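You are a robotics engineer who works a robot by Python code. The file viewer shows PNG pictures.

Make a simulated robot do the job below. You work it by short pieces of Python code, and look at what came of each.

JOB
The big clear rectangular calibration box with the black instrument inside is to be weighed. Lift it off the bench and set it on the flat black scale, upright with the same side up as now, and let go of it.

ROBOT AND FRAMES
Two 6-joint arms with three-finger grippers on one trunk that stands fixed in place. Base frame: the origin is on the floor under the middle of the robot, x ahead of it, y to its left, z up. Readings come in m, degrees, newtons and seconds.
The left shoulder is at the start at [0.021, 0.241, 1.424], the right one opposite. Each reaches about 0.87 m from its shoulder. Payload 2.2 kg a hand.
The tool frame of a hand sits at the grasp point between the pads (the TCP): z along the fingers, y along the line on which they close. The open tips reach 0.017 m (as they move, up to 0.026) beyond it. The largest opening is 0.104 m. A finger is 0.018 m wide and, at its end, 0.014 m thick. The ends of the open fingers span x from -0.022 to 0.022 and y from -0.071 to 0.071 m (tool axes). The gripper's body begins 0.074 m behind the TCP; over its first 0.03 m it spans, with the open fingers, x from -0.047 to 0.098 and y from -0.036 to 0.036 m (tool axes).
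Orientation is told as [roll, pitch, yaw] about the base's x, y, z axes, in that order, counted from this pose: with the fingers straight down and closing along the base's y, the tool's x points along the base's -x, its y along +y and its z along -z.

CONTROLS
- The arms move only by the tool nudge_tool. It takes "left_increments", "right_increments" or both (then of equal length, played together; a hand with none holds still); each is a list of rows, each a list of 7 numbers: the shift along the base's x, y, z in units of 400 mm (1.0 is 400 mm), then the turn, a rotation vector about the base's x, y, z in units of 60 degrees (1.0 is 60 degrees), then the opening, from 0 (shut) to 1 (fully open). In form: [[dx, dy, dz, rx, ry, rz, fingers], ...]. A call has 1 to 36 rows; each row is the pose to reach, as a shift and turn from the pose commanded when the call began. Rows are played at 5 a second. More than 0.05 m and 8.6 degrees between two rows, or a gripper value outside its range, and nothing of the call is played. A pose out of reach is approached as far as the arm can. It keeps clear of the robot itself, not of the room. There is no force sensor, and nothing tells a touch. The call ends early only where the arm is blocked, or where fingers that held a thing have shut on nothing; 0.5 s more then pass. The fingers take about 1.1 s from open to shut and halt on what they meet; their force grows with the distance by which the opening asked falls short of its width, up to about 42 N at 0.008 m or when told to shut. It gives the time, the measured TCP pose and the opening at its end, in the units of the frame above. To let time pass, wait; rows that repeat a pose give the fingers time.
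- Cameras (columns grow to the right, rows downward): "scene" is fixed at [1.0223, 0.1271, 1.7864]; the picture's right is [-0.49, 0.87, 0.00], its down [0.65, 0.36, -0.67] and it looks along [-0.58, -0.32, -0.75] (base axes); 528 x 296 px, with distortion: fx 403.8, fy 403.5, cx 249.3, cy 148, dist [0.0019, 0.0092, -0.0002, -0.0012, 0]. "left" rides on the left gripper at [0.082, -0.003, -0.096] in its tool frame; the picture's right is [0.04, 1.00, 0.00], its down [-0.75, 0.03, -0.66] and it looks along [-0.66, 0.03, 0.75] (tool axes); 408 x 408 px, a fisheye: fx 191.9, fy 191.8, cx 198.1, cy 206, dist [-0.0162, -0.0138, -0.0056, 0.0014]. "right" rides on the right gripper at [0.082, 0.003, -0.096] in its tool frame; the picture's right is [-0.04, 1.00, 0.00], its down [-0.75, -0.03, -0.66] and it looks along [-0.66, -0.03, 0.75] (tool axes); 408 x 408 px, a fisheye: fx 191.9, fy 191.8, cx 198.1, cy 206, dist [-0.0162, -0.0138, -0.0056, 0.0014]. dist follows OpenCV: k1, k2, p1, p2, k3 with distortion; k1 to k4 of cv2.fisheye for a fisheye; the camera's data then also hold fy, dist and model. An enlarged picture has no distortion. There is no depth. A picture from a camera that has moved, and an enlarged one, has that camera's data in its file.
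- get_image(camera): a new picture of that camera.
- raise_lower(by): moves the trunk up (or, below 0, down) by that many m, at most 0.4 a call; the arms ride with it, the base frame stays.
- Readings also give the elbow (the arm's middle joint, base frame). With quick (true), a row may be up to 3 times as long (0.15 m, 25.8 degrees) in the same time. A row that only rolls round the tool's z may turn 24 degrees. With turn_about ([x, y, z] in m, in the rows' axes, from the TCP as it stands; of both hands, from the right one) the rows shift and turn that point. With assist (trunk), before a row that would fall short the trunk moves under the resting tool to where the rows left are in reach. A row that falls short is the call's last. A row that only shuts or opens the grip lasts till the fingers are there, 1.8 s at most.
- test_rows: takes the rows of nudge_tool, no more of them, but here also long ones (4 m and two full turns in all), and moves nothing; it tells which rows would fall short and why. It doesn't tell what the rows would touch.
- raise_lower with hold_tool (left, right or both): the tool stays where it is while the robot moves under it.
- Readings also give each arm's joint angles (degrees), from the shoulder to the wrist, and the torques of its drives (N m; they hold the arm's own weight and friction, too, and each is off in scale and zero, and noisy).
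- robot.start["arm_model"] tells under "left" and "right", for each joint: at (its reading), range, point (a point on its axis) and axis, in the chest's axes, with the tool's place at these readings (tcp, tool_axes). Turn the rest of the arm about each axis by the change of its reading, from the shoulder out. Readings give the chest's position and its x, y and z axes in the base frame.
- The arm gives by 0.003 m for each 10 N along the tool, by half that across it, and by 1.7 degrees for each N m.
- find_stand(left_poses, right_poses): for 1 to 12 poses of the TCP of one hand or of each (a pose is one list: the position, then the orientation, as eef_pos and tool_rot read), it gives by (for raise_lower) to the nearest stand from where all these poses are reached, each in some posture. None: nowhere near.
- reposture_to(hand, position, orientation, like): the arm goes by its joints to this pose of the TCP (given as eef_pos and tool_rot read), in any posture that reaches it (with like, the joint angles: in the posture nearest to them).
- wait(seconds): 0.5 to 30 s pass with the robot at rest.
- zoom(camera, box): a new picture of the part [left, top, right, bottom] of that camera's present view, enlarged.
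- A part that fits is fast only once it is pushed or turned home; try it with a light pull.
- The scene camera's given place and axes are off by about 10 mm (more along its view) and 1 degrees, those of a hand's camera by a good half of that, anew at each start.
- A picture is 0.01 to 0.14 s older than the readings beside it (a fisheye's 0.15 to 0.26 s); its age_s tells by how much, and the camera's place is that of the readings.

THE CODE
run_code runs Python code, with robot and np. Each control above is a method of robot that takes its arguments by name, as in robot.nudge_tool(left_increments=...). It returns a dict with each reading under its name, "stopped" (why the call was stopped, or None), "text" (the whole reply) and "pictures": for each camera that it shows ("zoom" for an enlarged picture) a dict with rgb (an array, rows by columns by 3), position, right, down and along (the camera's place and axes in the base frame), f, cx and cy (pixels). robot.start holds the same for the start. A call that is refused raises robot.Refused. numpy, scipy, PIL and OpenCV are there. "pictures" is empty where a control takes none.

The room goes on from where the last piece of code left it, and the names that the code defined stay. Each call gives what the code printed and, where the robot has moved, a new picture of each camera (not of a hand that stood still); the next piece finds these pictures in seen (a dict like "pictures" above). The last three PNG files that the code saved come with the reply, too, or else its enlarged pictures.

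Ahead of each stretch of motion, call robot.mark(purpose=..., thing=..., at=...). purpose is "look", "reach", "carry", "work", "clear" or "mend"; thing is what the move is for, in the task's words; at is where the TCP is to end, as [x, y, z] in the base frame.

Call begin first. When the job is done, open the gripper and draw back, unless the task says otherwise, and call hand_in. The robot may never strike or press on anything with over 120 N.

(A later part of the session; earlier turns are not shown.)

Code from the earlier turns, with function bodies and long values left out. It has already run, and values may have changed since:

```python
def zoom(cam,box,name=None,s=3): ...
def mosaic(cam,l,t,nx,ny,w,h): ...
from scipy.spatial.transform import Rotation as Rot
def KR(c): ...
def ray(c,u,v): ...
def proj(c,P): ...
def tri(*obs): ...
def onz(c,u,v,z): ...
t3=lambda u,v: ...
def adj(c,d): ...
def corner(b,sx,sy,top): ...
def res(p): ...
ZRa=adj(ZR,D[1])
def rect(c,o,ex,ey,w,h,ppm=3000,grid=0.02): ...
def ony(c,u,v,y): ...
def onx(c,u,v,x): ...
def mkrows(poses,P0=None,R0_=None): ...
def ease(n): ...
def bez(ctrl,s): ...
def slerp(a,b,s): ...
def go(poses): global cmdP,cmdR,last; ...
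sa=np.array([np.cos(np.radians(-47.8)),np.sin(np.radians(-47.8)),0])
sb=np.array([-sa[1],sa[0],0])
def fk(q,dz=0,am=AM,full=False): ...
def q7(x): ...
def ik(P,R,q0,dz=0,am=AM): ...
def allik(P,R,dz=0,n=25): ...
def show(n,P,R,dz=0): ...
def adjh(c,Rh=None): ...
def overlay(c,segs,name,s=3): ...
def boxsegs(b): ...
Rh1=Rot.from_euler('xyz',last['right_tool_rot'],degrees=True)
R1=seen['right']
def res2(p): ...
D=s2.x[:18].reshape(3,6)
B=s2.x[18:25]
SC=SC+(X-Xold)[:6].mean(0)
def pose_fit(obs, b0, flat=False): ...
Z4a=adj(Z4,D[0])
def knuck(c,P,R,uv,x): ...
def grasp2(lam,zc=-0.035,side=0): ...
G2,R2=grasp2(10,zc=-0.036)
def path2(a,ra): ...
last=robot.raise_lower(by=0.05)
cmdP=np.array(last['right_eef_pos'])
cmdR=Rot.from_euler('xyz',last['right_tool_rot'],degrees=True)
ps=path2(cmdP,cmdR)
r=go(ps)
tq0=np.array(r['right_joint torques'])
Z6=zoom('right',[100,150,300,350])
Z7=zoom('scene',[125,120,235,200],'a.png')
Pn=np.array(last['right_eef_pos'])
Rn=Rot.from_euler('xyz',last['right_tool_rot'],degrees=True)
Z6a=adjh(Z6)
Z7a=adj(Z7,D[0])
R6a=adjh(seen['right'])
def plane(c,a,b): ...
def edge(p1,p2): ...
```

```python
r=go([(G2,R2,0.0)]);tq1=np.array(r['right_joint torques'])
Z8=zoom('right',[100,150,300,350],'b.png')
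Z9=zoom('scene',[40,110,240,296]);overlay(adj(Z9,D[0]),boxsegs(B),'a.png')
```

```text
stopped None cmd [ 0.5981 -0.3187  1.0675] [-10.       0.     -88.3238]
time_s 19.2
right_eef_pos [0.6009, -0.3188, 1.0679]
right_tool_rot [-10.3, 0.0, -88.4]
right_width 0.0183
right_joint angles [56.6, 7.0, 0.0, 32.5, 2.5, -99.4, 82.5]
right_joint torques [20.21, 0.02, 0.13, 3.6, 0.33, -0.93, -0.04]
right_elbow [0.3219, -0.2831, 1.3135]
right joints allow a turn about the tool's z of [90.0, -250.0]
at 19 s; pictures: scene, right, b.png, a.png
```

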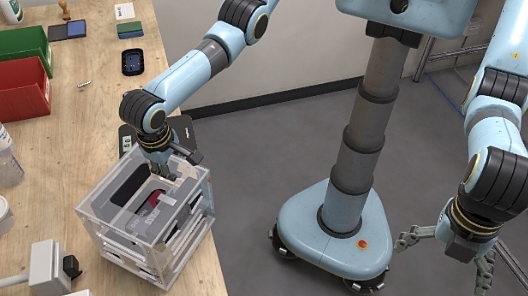

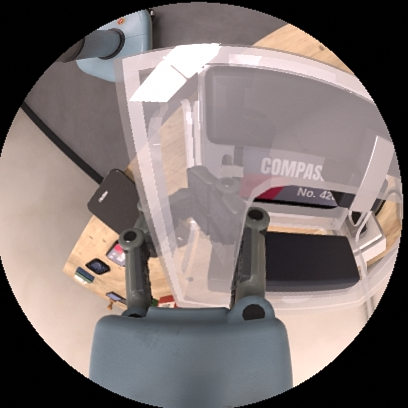

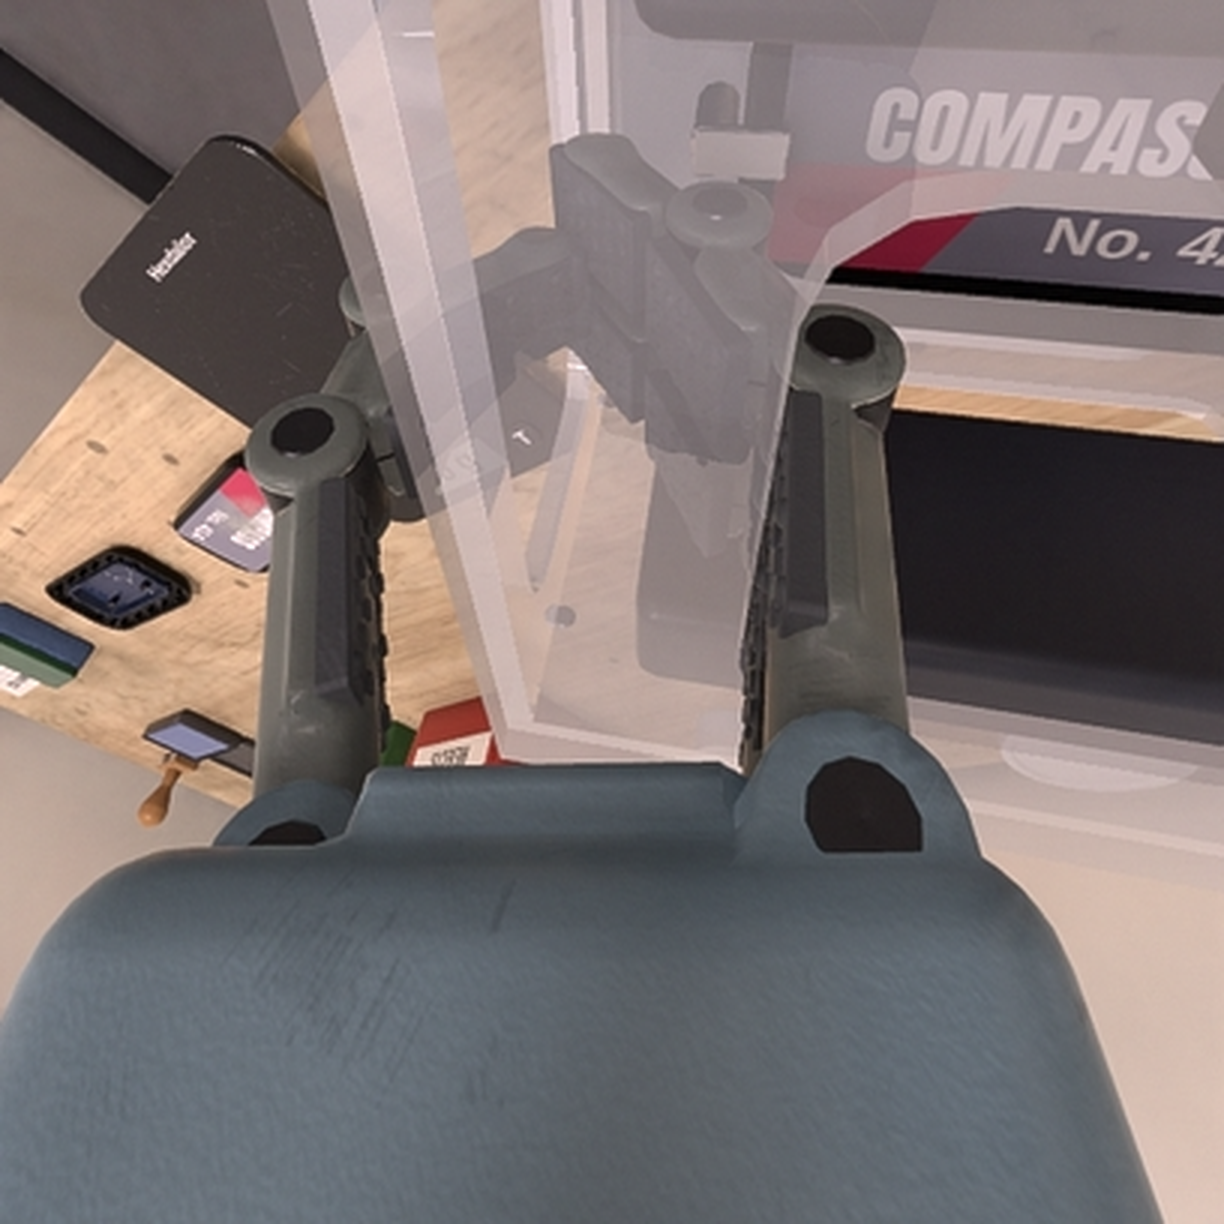

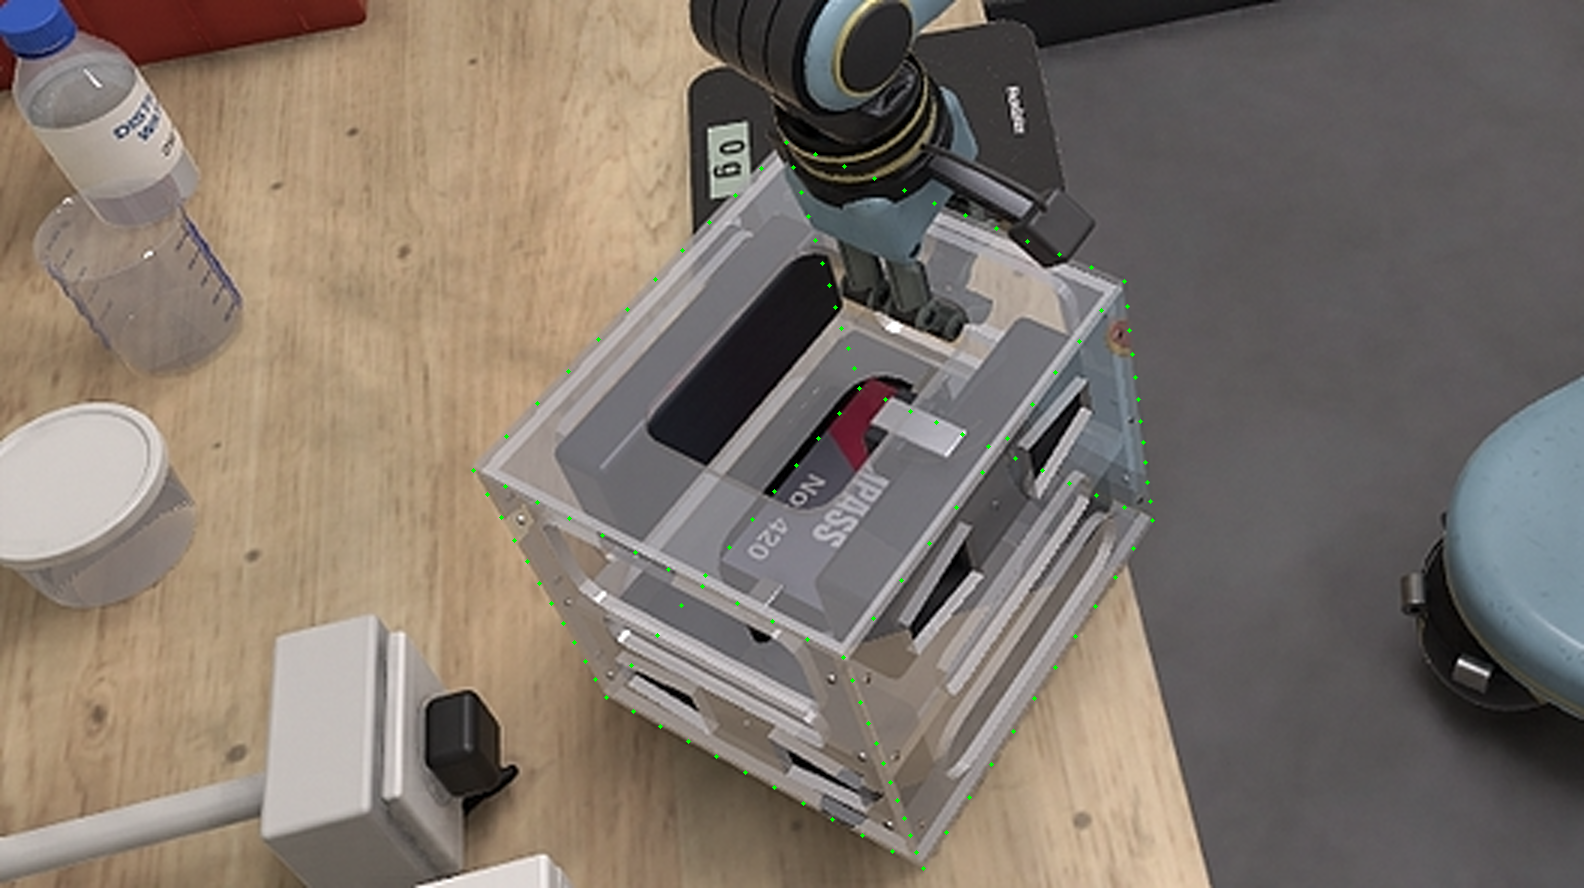

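```python
C=SC-0.026*sa+0.011*sb
dR=Rot.from_euler('z',np.radians(42.2)-B[3]);Pl=C+dR.apply(G2-B[:3])
robot.mark(purpose='carry',thing='calibration box',at=Pl.tolist())
r=go([(G2+[0,0,0.025*s],R2,0.0) for s in ease(6)]);tq2=np.array(r['right_joint torques']);print(tq2-tq0)
Z10=zoom('right',[100,150,300,350],'b.png')
Bl=B.copy();Bl[2]+=0.025
Z11=zoom('scene',[40,110,240,296]);overlay(adj(Z11,D[0]),boxsegs(Bl),'a.png')
ZL3=zoom('left',[0,120,130,250],'c.png')
```

```text
stopped None cmd [ 0.5981 -0.3187  1.0925] [-10.       0.     -88.3238]
time_s 20.9
right_eef_pos [0.5965, -0.3192, 1.0927]
right_tool_rot [-12.7, 0.1, -88.3]
right_width 0.0191
right_joint angles [57.8, 7.0, 0.0, 34.7, 2.1, -105.1, 82.3]
right_joint torques [30.48, 1.01, 0.29, 8.76, -0.02, 0.26, 0.03]
right_elbow [0.3252, -0.2808, 1.3187]
right joints allow a turn about the tool's z of [90.0, -250.0]
[ 9.17  0.78 -0.36  4.07 -0.11  0.43 -0.01]
at 21 s; pictures: scene, right, b.png, a.png, c.png
```

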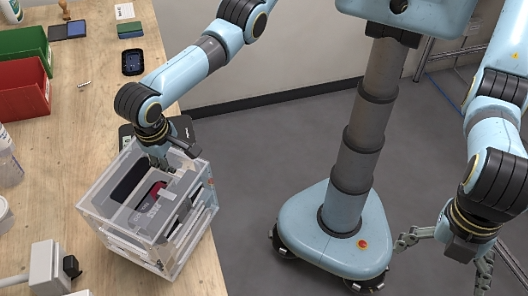

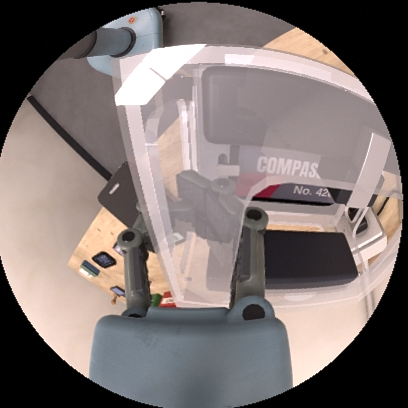

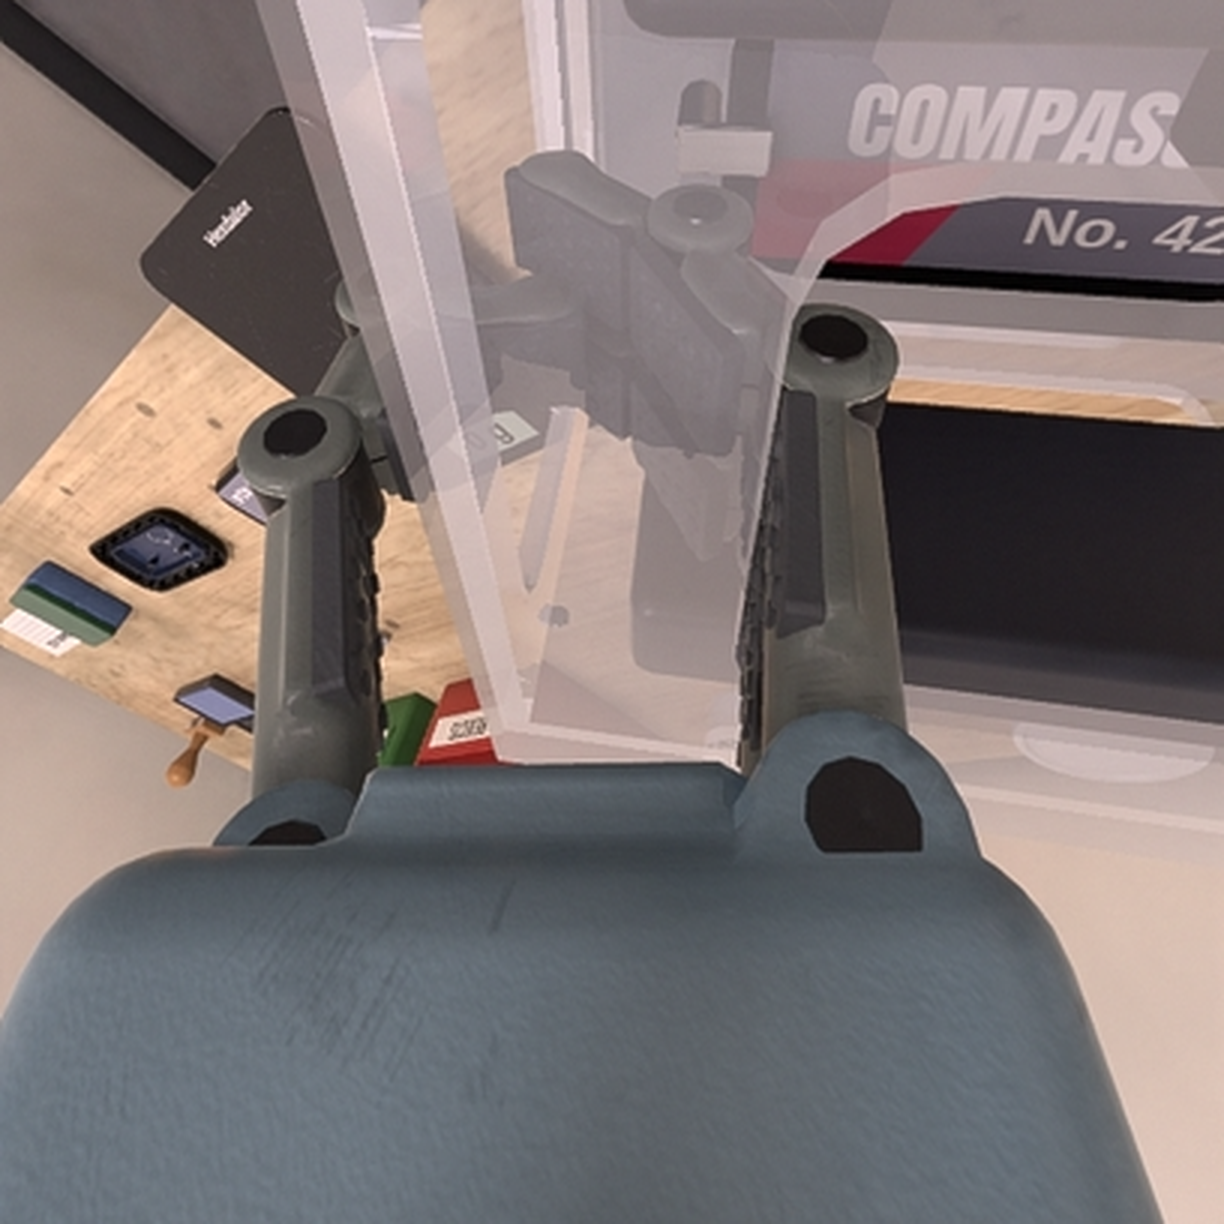

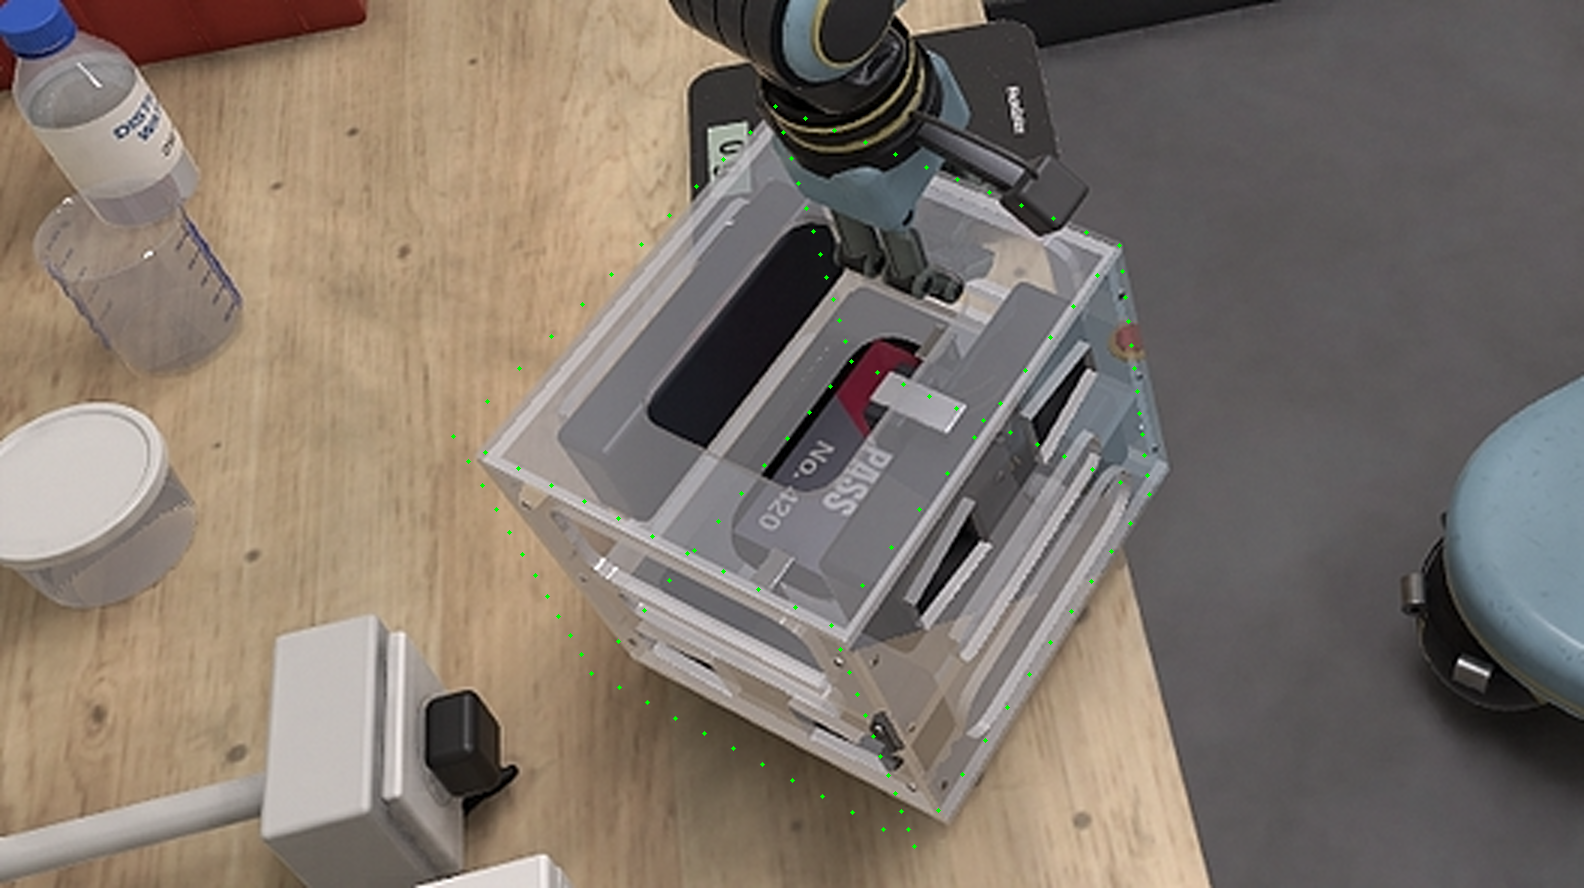

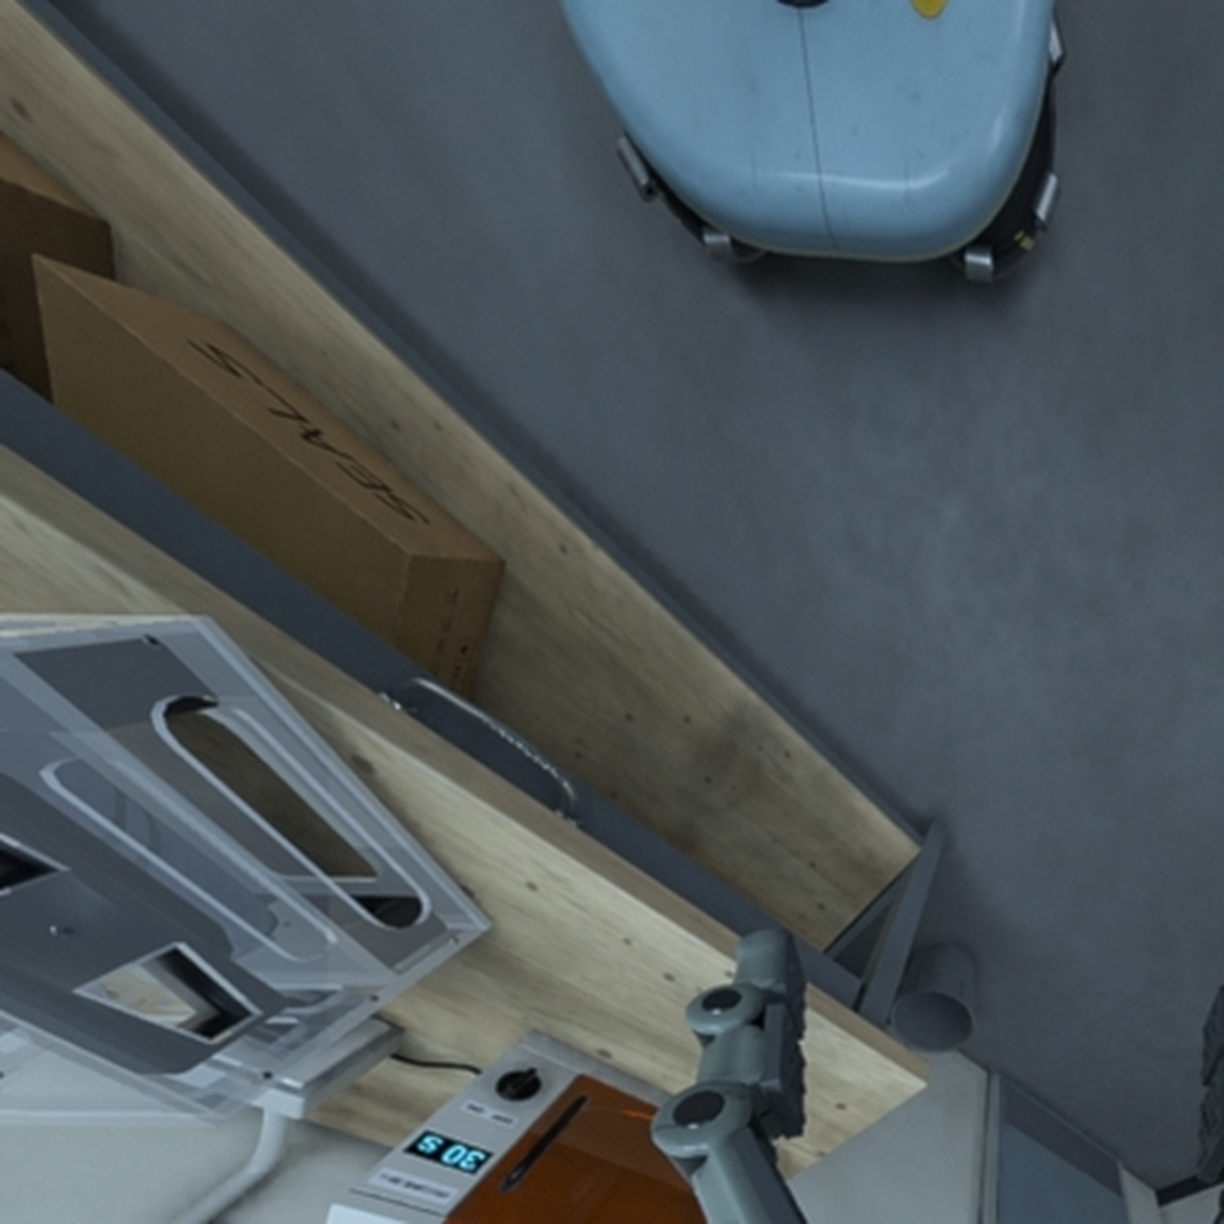

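```python
Z11a=adj(Z11,D[0]);ZL3a=adj(ZL3,D[2]);Z10a=adjh(Z10);R10a=adjh(seen['right'])
ob=[((1,-1,1),Z11a,t3(478,459),1),((1,1,1),Z11a,t3(848,648),1),((-1,1,1),Z11a,t3(1121,246),1),((-1,1,0),Z11a,t3(1170,466),1),((1,1,0),Z11a,t3(947,825),1),((1,-1,0),Z11a,t3(632,658),1),
    ((-1,1,0),ZL3a,t3(211,616),1),((1,1,0),ZL3a,t3(493,927),1),((1,1,1),ZL3a,t3(222,1124),1),((-1,-1,1),Z10a,t3(497,759),2),((-1,1,1),R10a,(120,59),2)]
ph,f=pose_fit(ob,np.r_[B[:3],0,0,0]);print(ph,f)
print(pose_fit(ob[:6],np.r_[B[:3],0,0,0]))
Rh=Rot.from_euler('xyz',ph[3:],degrees=True)
print([round((ph[:3]+Rh.apply([a*B[4]/2,b*B[5]/2,0]))[2],4) for a in(-1,1) for b in(-1,1)])
# commanded tool pose in the box's frame
off=Rh.inv().apply(cmdP-ph[:3]);Rrel=Rh.inv()*cmdR
Rt=Rot.from_euler('z',42.2,degrees=True)
def carry():
    n=22;ps=[];a=ph[:3];b=C+[0,0,0.018]
    for i in range(1,n+1):
        up=(1-np.cos(np.pi*min(1,i/7)))/2
        s=(1-np.cos(np.pi*np.clip((i-2)/19,0,1)))/2
        dn=(1-np.cos(np.pi*np.clip((i-15)/7,0,1)))/2
        c=a+(b-a)*s;zc=SC[2]+0.04;c[2]=a[2]+(zc-a[2])*up+(b[2]-zc)*dn
        Rx=Rot.from_euler('xyz',[ph[3]*(1-up),ph[4]*(1-up),ph[5]+(42.2-ph[5])*s],degrees=True)
        ps.append((c+Rx.apply(off),Rx*Rrel,0.0))
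    return ps
ps=carry();q=np.array(last['right_joint angles'])
for p,r_,g in ps:
    q,e=ik(p,r_,q,0.05);print(p,q.round(0),round(e,4))
print(C,robot.test_rows(right_increments=mkrows(ps))['text'])
```

```text
[ 0.6716 -0.3151  0.9182 -0.1172  4.8285  1.6002] [-1.2  0.5 -0.5  0.5  1.1  0.7 -0.5  1.7 -0.5  1.4 -1.   1.  -4.  -0.7 -1.3 -0.2 -0.4  0.6  0.2 -3.8 -0.9 -1.4]
(array([ 0.6683, -0.3169,  0.9157, -0.0485,  5.223 ,  1.6532]), array([-0.3,  0.4, -0.2, -0.3,  0.6,  0. , -0.4,  0.3,  0.2, -0.2,  0.2, -0.1]))
[np.float64(0.9273), np.float64(0.9269), np.float64(0.9095), np.float64(0.9091)]
[ 0.5973 -0.3187  1.0942] [  55.    7.    0.   40.    3. -105.   82.] 0.0
[ 0.5953 -0.3188  1.0991] [  54.    7.    0.   43.    3. -106.   83.] 0.0
[ 0.5908 -0.3205  1.1061] [  52.    8.    0.   49.    4. -109.   82.] 0.0
[ 0.5827 -0.3254  1.1137] [  49.    9.    0.   55.    5. -111.   82.] 0.0
[ 0.5719 -0.3334  1.1206] [  47.   10.    0.   61.    6. -114.   80.] 0.0
[ 0.5593 -0.3442  1.1253] [  44.   12.    0.   66.    8. -115.   78.] 0.0049
[ 0.5455 -0.3574  1.127 ] [  42.   14.    0.   69.   10. -115.   76.] 0.0125
[ 0.5304 -0.3727  1.127 ] [  39.   17.    0.   72.   13. -115.   73.] 0.0186
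[ 0.5138 -0.3897  1.127 ] [  36.   20.    0.   76.   16. -115.   71.] 0.0236
[ 0.4962 -0.408   1.127 ] [  32.   24.    0.   80.   21. -115.   68.] 0.0262
[ 0.4781 -0.4269  1.127 ] [  28.   28.    0.   85.   26. -115.   67.] 0.0257
[ 0.4601 -0.446   1.127 ] [  25.   33.    0.   89.   32. -115.   65.] 0.0218
[ 0.4425 -0.4646  1.127 ] [  22.   38.    0.   91.   36. -115.   63.] 0.0152
[ 0.4259 -0.4824  1.127 ] [  20.   41.    0.   93.   40. -115.   61.] 0.007
[ 0.4107 -0.4988  1.127 ] [  17.   45.    0.   94.   43. -114.   59.] 0.0
[ 0.3972 -0.5135  1.1259] [  14.   49.    0.   95.   47. -111.   57.] 0.0
[ 0.3858 -0.5259  1.1228] [  11.   53.    0.   95.   51. -108.   56.] 0.0
[ 0.3766 -0.5359  1.1184] [   8.   56.    0.   95.   53. -105.   54.] 0.0
[ 0.3699 -0.5432  1.1135] [   6.   58.    0.   95.   55. -103.   53.] 0.0
[ 0.3659 -0.5477  1.1091] [   4.   59.    0.   95.   56. -101.   52.] 0.0
[ 0.3645 -0.5492  1.1061] [   4.   59.    0.   95.   56. -100.   52.] 0.0
[ 0.3645 -0.5492  1.105 ] [   4.   59.    0.   95.   56. -100.   51.] 0.0
[ 0.4284 -0.4887  0.9195] right hand would fall short: row 6, 7, 8, 9, 10, 11, 12, 13, 14, 15, 16, 17, 18, 19, 20, 21, 22 (row 6: joint 5 at its end (1 is at the shoulder); short by 0.009 m and 1.0 degrees; another posture of the arm reaches the last pose; with assist the robot looks for a place from which the rows are in reach)
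at 21 s; pictures: scene
```

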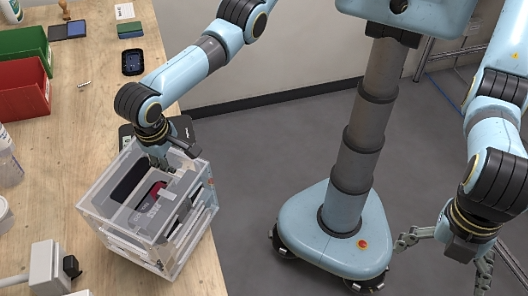

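```python
R1a=adjh(R1,Rh1)
print('plug',tri((Z4a,*t3(452,720)),(ZRa,*t3(115,760))))
print('socket top corner',tri((Z4a,*t3(276,635)),(R1a,*t3(433,560))))
print('tub lid',tri((Z4a,*t3(65,480)),(R1a,*t3(232,518))))
print('beaker base',onz(Z4a,*t3(175,315),B[2]))
obst=[(tri((Z4a,*t3(452,720)),(ZRa,*t3(115,760)))[0][:2],0.045),(tri((Z4a,*t3(276,635)),(R1a,*t3(433,560)))[0][:2],0.01),(tri((Z4a,*t3(65,480)),(R1a,*t3(232,518)))[0][:2],0.05),(onz(Z4a,*t3(175,315),B[2])[:2],0.045)]
def clear(c,yaw):
    R=Rot.from_euler('z',-yaw,degrees=True)
    return min(np.linalg.norm(np.maximum(abs(R.apply(np.r_[o-c[:2],0])[:2])-B[4:6]/2,0))-r for o,r in obst)
def carry(a,mid,h,yawn,n=22,upn=6,lag=1):
    ps=[];cl=[];b=C+[0,0,0.018];E=lambda x:(1-np.cos(np.pi*np.clip(x,0,1)))/2
    for i in range(1,n+1):
        up=E(i/upn);s=E((i-lag)/(n-lag));dn=E((i-(n-6))/6);y=E(i/yawn)
        c=bez([a,np.r_[mid,0],b],s);zc=SC[2]+h;c[2]=a[2]+(zc-a[2])*up+(b[2]-zc)*dn
        yaw=ph[5]+(42.2-ph[5])*y
        Rx=Rot.from_euler('xyz',[ph[3]*(1-up),ph[4]*(1-up),yaw],degrees=True)
        ps.append((c+Rx.apply(off),Rx*Rrel,0.0));cl.append(clear(c,yaw))
    return ps,min(cl)
for rz in (0,0.03):
  for mid in [(0.55,-0.40),(0.60,-0.47),(0.62,-0.50)]:
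    for yawn in (14,22):
        ps,cl=carry(ph[:3]+[0,0,rz],mid,0.028,yawn);q=np.array(last['right_joint angles']);qs=[];es=[]
        for p,r_,g in ps:
            q,e=ik(p,r_,q,0.05+rz);qs.append(q[5]);es.append(e)
        print(rz,mid,yawn,'j6',round(min(qs),1),'err',round(max(es),4),'clear',round(cl,3))
```

```text
plug (array([ 0.8561, -0.4236,  0.9636]), [0.0016, 0.0016])
socket top corner (array([ 0.8713, -0.5019,  0.9975]), [0.0016, 0.0016])
tub lid (array([ 0.8527, -0.7029,  0.95  ]), [0.0027, 0.0027])
beaker base [ 0.7363 -0.7948  0.9028]
0 (0.55, -0.4) 14 j6 -115.0 err 0.0061 clear 0.032
0 (0.55, -0.4) 22 j6 -115.0 err 0.0178 clear 0.033
0 (0.6, -0.47) 14 j6 -111.8 err 0.0 clear 0.029
0 (0.6, -0.47) 22 j6 -114.7 err 0.0 clear 0.032
0 (0.62, -0.5) 14 j6 -110.4 err 0.0 clear 0.026
0 (0.62, -0.5) 22 j6 -112.8 err 0.0 clear 0.031
0.03 (0.55, -0.4) 14 j6 -112.1 err 0.0 clear 0.032
0.03 (0.55, -0.4) 22 j6 -114.7 err 0.0 clear 0.033
0.03 (0.6, -0.47) 14 j6 -107.8 err 0.0 clear 0.029
0.03 (0.6, -0.47) 22 j6 -110.4 err 0.0 clear 0.032
0.03 (0.62, -0.5) 14 j6 -106.5 err 0.0 clear 0.026
0.03 (0.62, -0.5) 22 j6 -108.6 err 0.0 clear 0.031
at 21 s; pictures: none, as the robot has not moved
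```

```python
ph[4]=5.4;Rh=Rot.from_euler('xyz',ph[3:],degrees=True);ph[:3]=[0.6695,-0.3155,0.9170]
off=Rh.inv().apply(cmdP-ph[:3]);Rrel=Rh.inv()*cmdR
ps,cl=carry(ph[:3],(0.62,-0.51),0.028,17,n=24)
t=robot.test_rows(right_increments=mkrows(ps))['text'];print(cl,t)
if 'every row is in reach' in t:
    robot.mark(purpose='carry',thing='calibration box',at=(ps[-1][0]-[0,0,0.018]).tolist())
    r=go(ps);tq3=np.array(r['right_joint torques'])
    Bl=B.copy();Bl[:3]=C+[0,0,0.018];Bl[3]=np.radians(42.2)
    Z12=zoom('scene',[60,40,240,190]);overlay(adj(Z12,D[0]),boxsegs(Bl),'a.png')
    Z13=zoom('right',[100,150,300,350],'b.png')
    overlay(adjh(robot.get_image(camera='right')['pictures']['right']),boxsegs(Bl),'c.png')
```

```text
0.02942721205220182 every row is in reach
stopped None cmd [ 0.3645 -0.5487  1.1055] [ -4.5999   0.11   -47.7244]
time_s 25.9
right_eef_pos [0.3643, -0.5489, 1.1066]
right_tool_rot [-5.7, -0.1, -48.2]
right_width 0.0269
right_joint angles [3.4, 59.1, 0.0, 95.9, 56.0, -100.7, 52.8]
right_joint torques [13.63, 14.22, 0.53, 3.86, 0.32, -0.12, -0.07]
right_elbow [0.0617, -0.5356, 1.2988]
right joints allow a turn about the tool's z of [120.0, -220.0]
at 26 s; pictures: scene, right, a.png, b.png, c.png
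```

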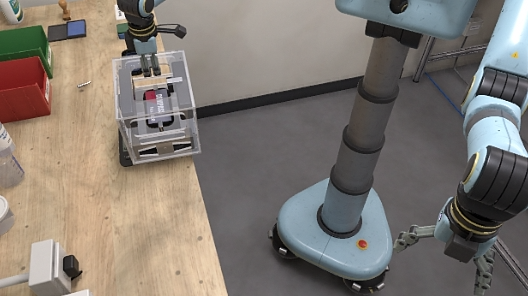

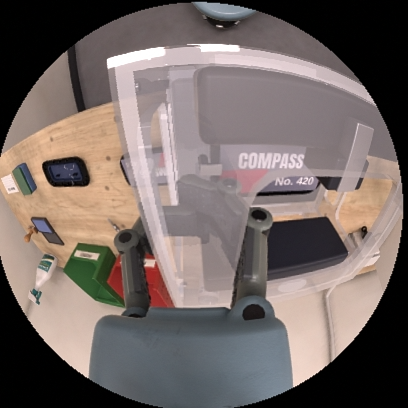

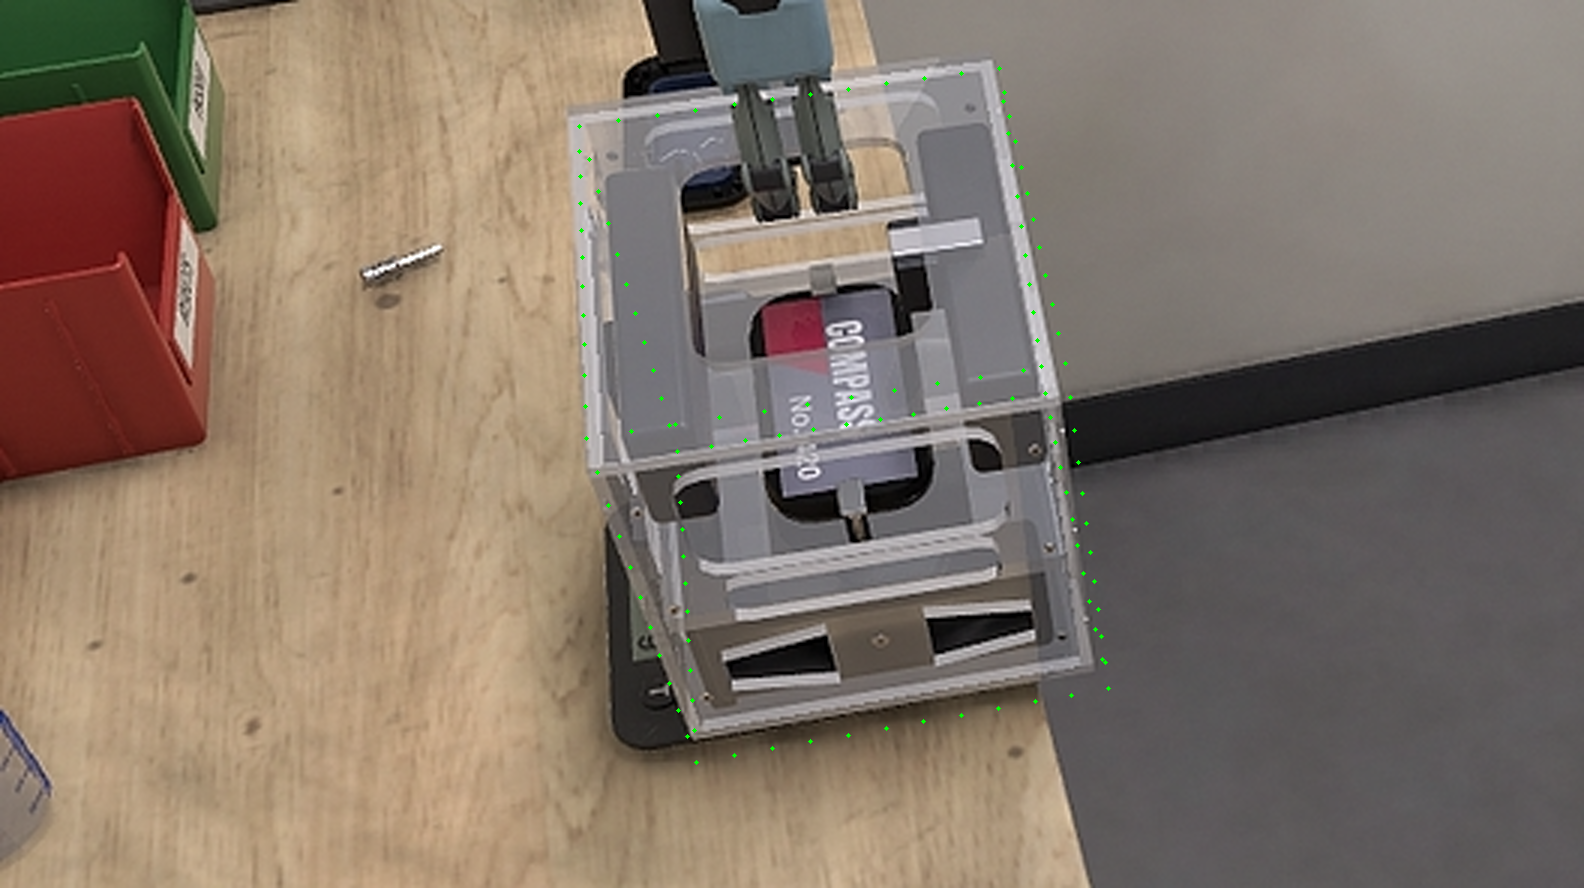

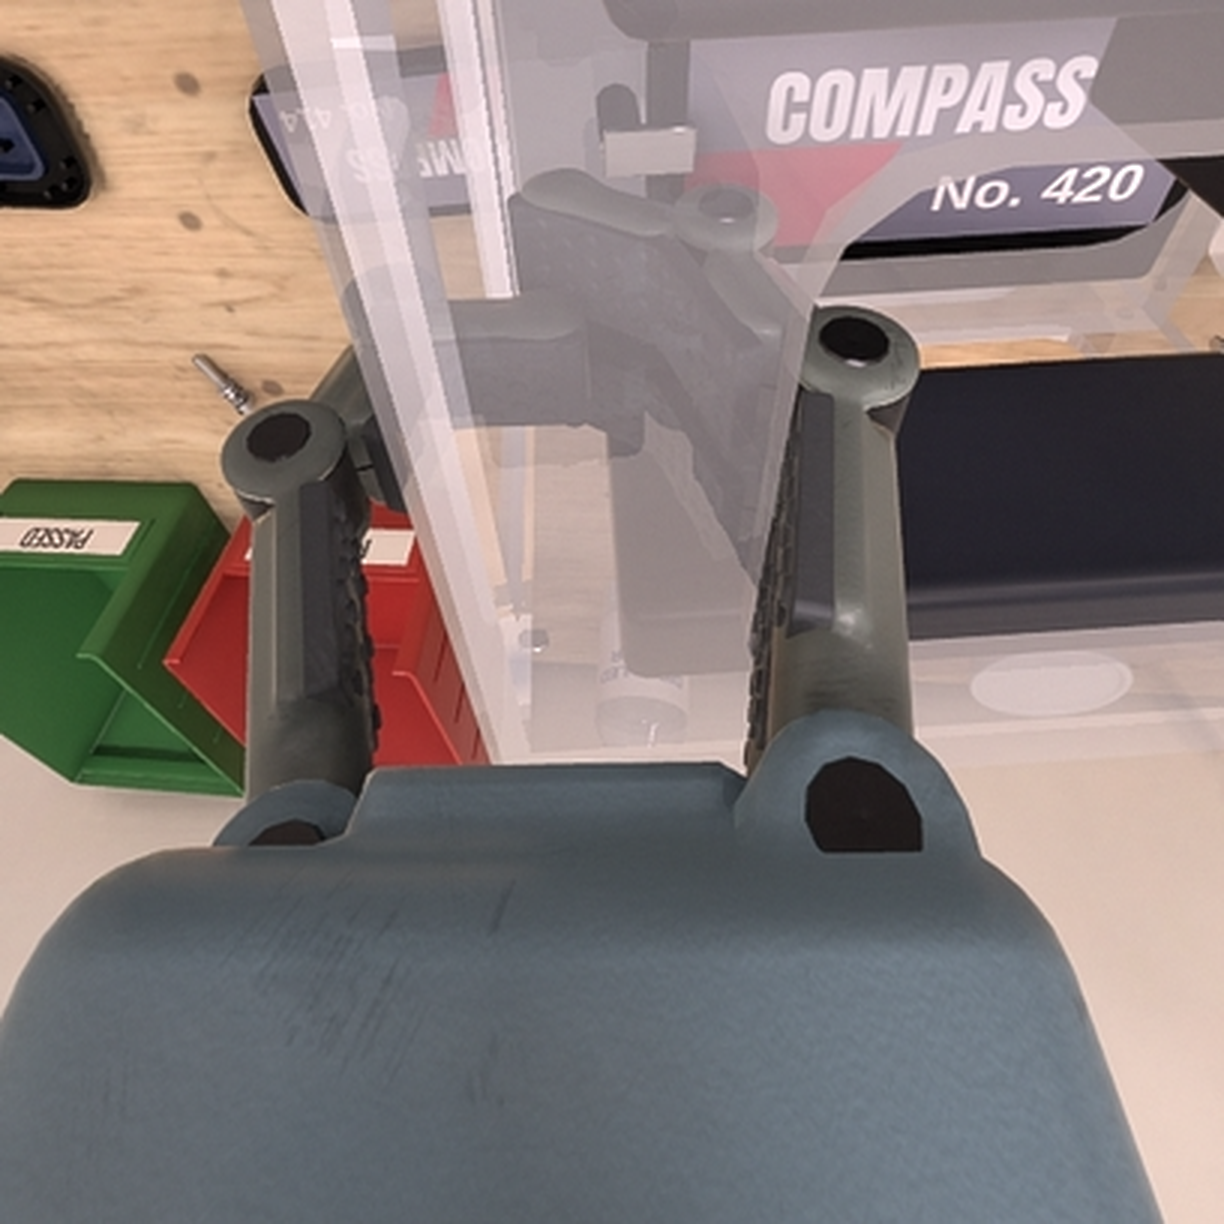

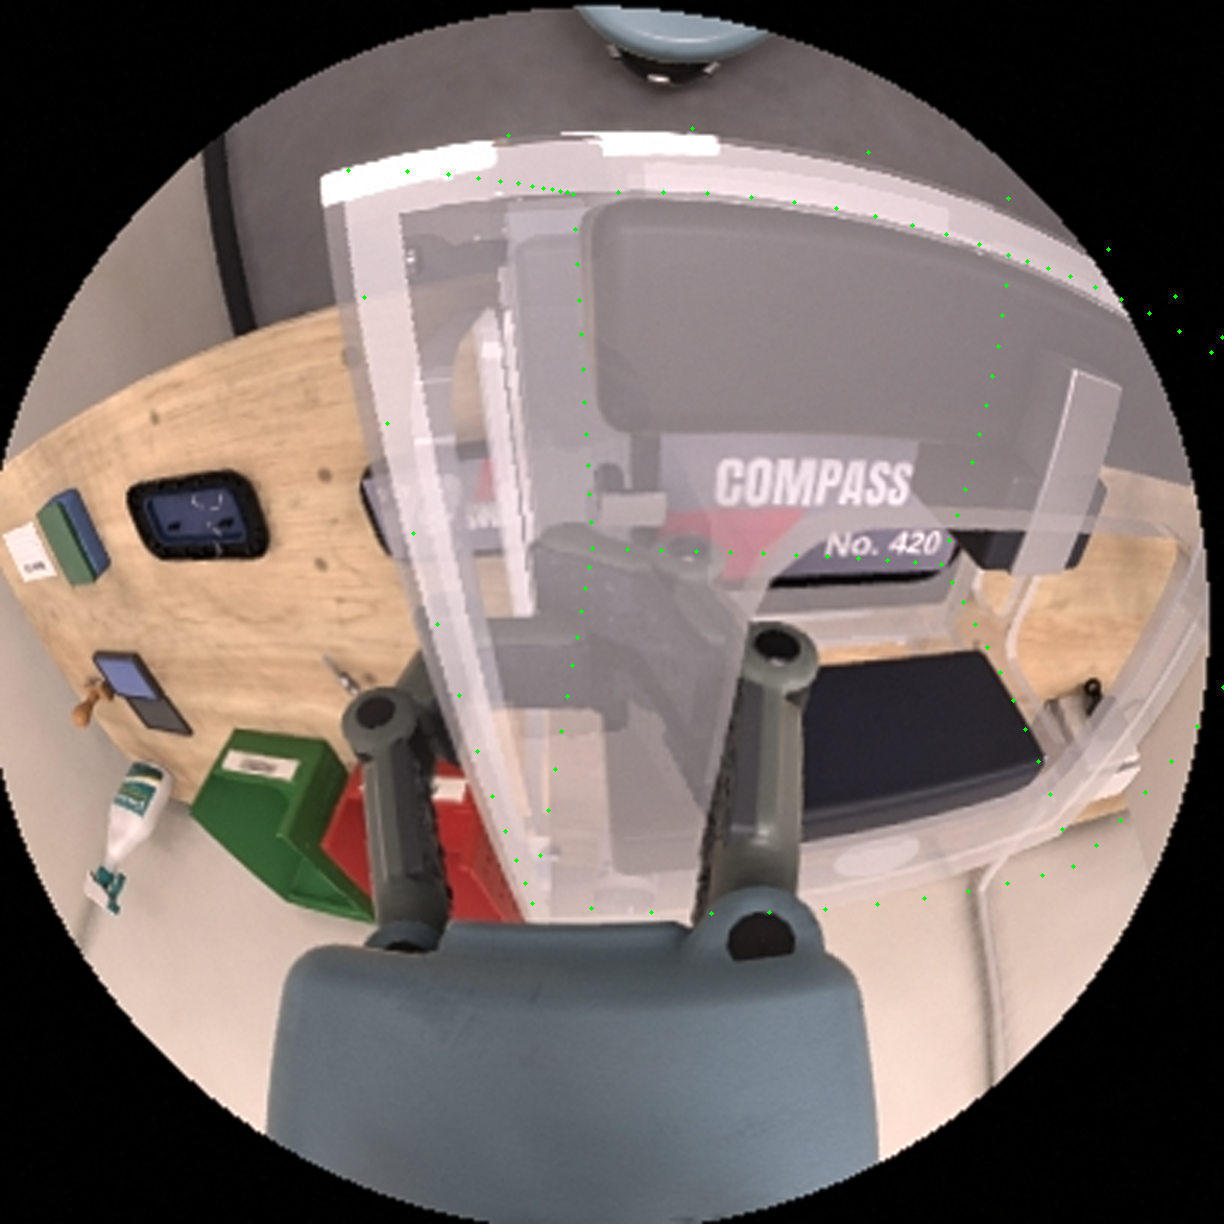

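```python
Z12a=adj(Z12,D[0]);R12a=adjh(seen['right'])
ob=[((-1,-1,1),Z12a,t3(567,107),1),((-1,1,1),Z12a,t3(995,59),1),((1,-1,1),Z12a,t3(588,470),1),((1,1,1),Z12a,t3(1061,397),1),((1,1,0),Z12a,t3(1094,670),1),((1,-1,0),Z12a,t3(691,741),1),((-1,1,1),R12a,t3(320,178),1.5),((1,-1,1),R12a,t3(1098,808),3)]
ph2,f=pose_fit(ob,np.r_[C,0,5,42]);print(ph2,f)
print(pose_fit(ob[:6],np.r_[C,0,5,42]))
def rel(p):
    R=Rot.from_euler('xyz',p[3:],degrees=True)
    for a in(-1,1):
        for b in(-1,1):
            v=p[:3]+R.apply([a*B[4]/2,b*B[5]/2,0])-SC;print((a,b),'along %.4f across %.4f above %.4f'%(v@sa,v@sb,v[2]))
rel(ph2)
Z14=zoom('scene',[115,125,205,175],'a.png')
Z15=zoom('right',[100,150,300,350],'b.png')
```

```text
[ 0.4121 -0.5087  0.9357 -0.5508  7.5454 42.1055] [ 0.4  0.2 -0.7 -1.8  0.9 -0.1  1.2  0.3  0.   0.7  0.  -0.1  0.6  0.3 -4.1  3.1]
(array([ 0.411 , -0.5095,  0.9339, -0.3454,  7.3634, 41.8084]), array([ 0.7,  0.6, -0.8, -1.3,  0.2, -0.3,  0.1,  0.4, -0.2,  0.9, -0. , -0.2]))
(-1, -1) along 0.0727 across -0.1194 above 0.0310
(-1, 1) along -0.1174 across -0.1194 above 0.0292
(1, -1) along 0.0731 across 0.0903 above 0.0032
(1, 1) along -0.1171 across 0.0904 above 0.0014
at 26 s; pictures: a.png, b.png
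```

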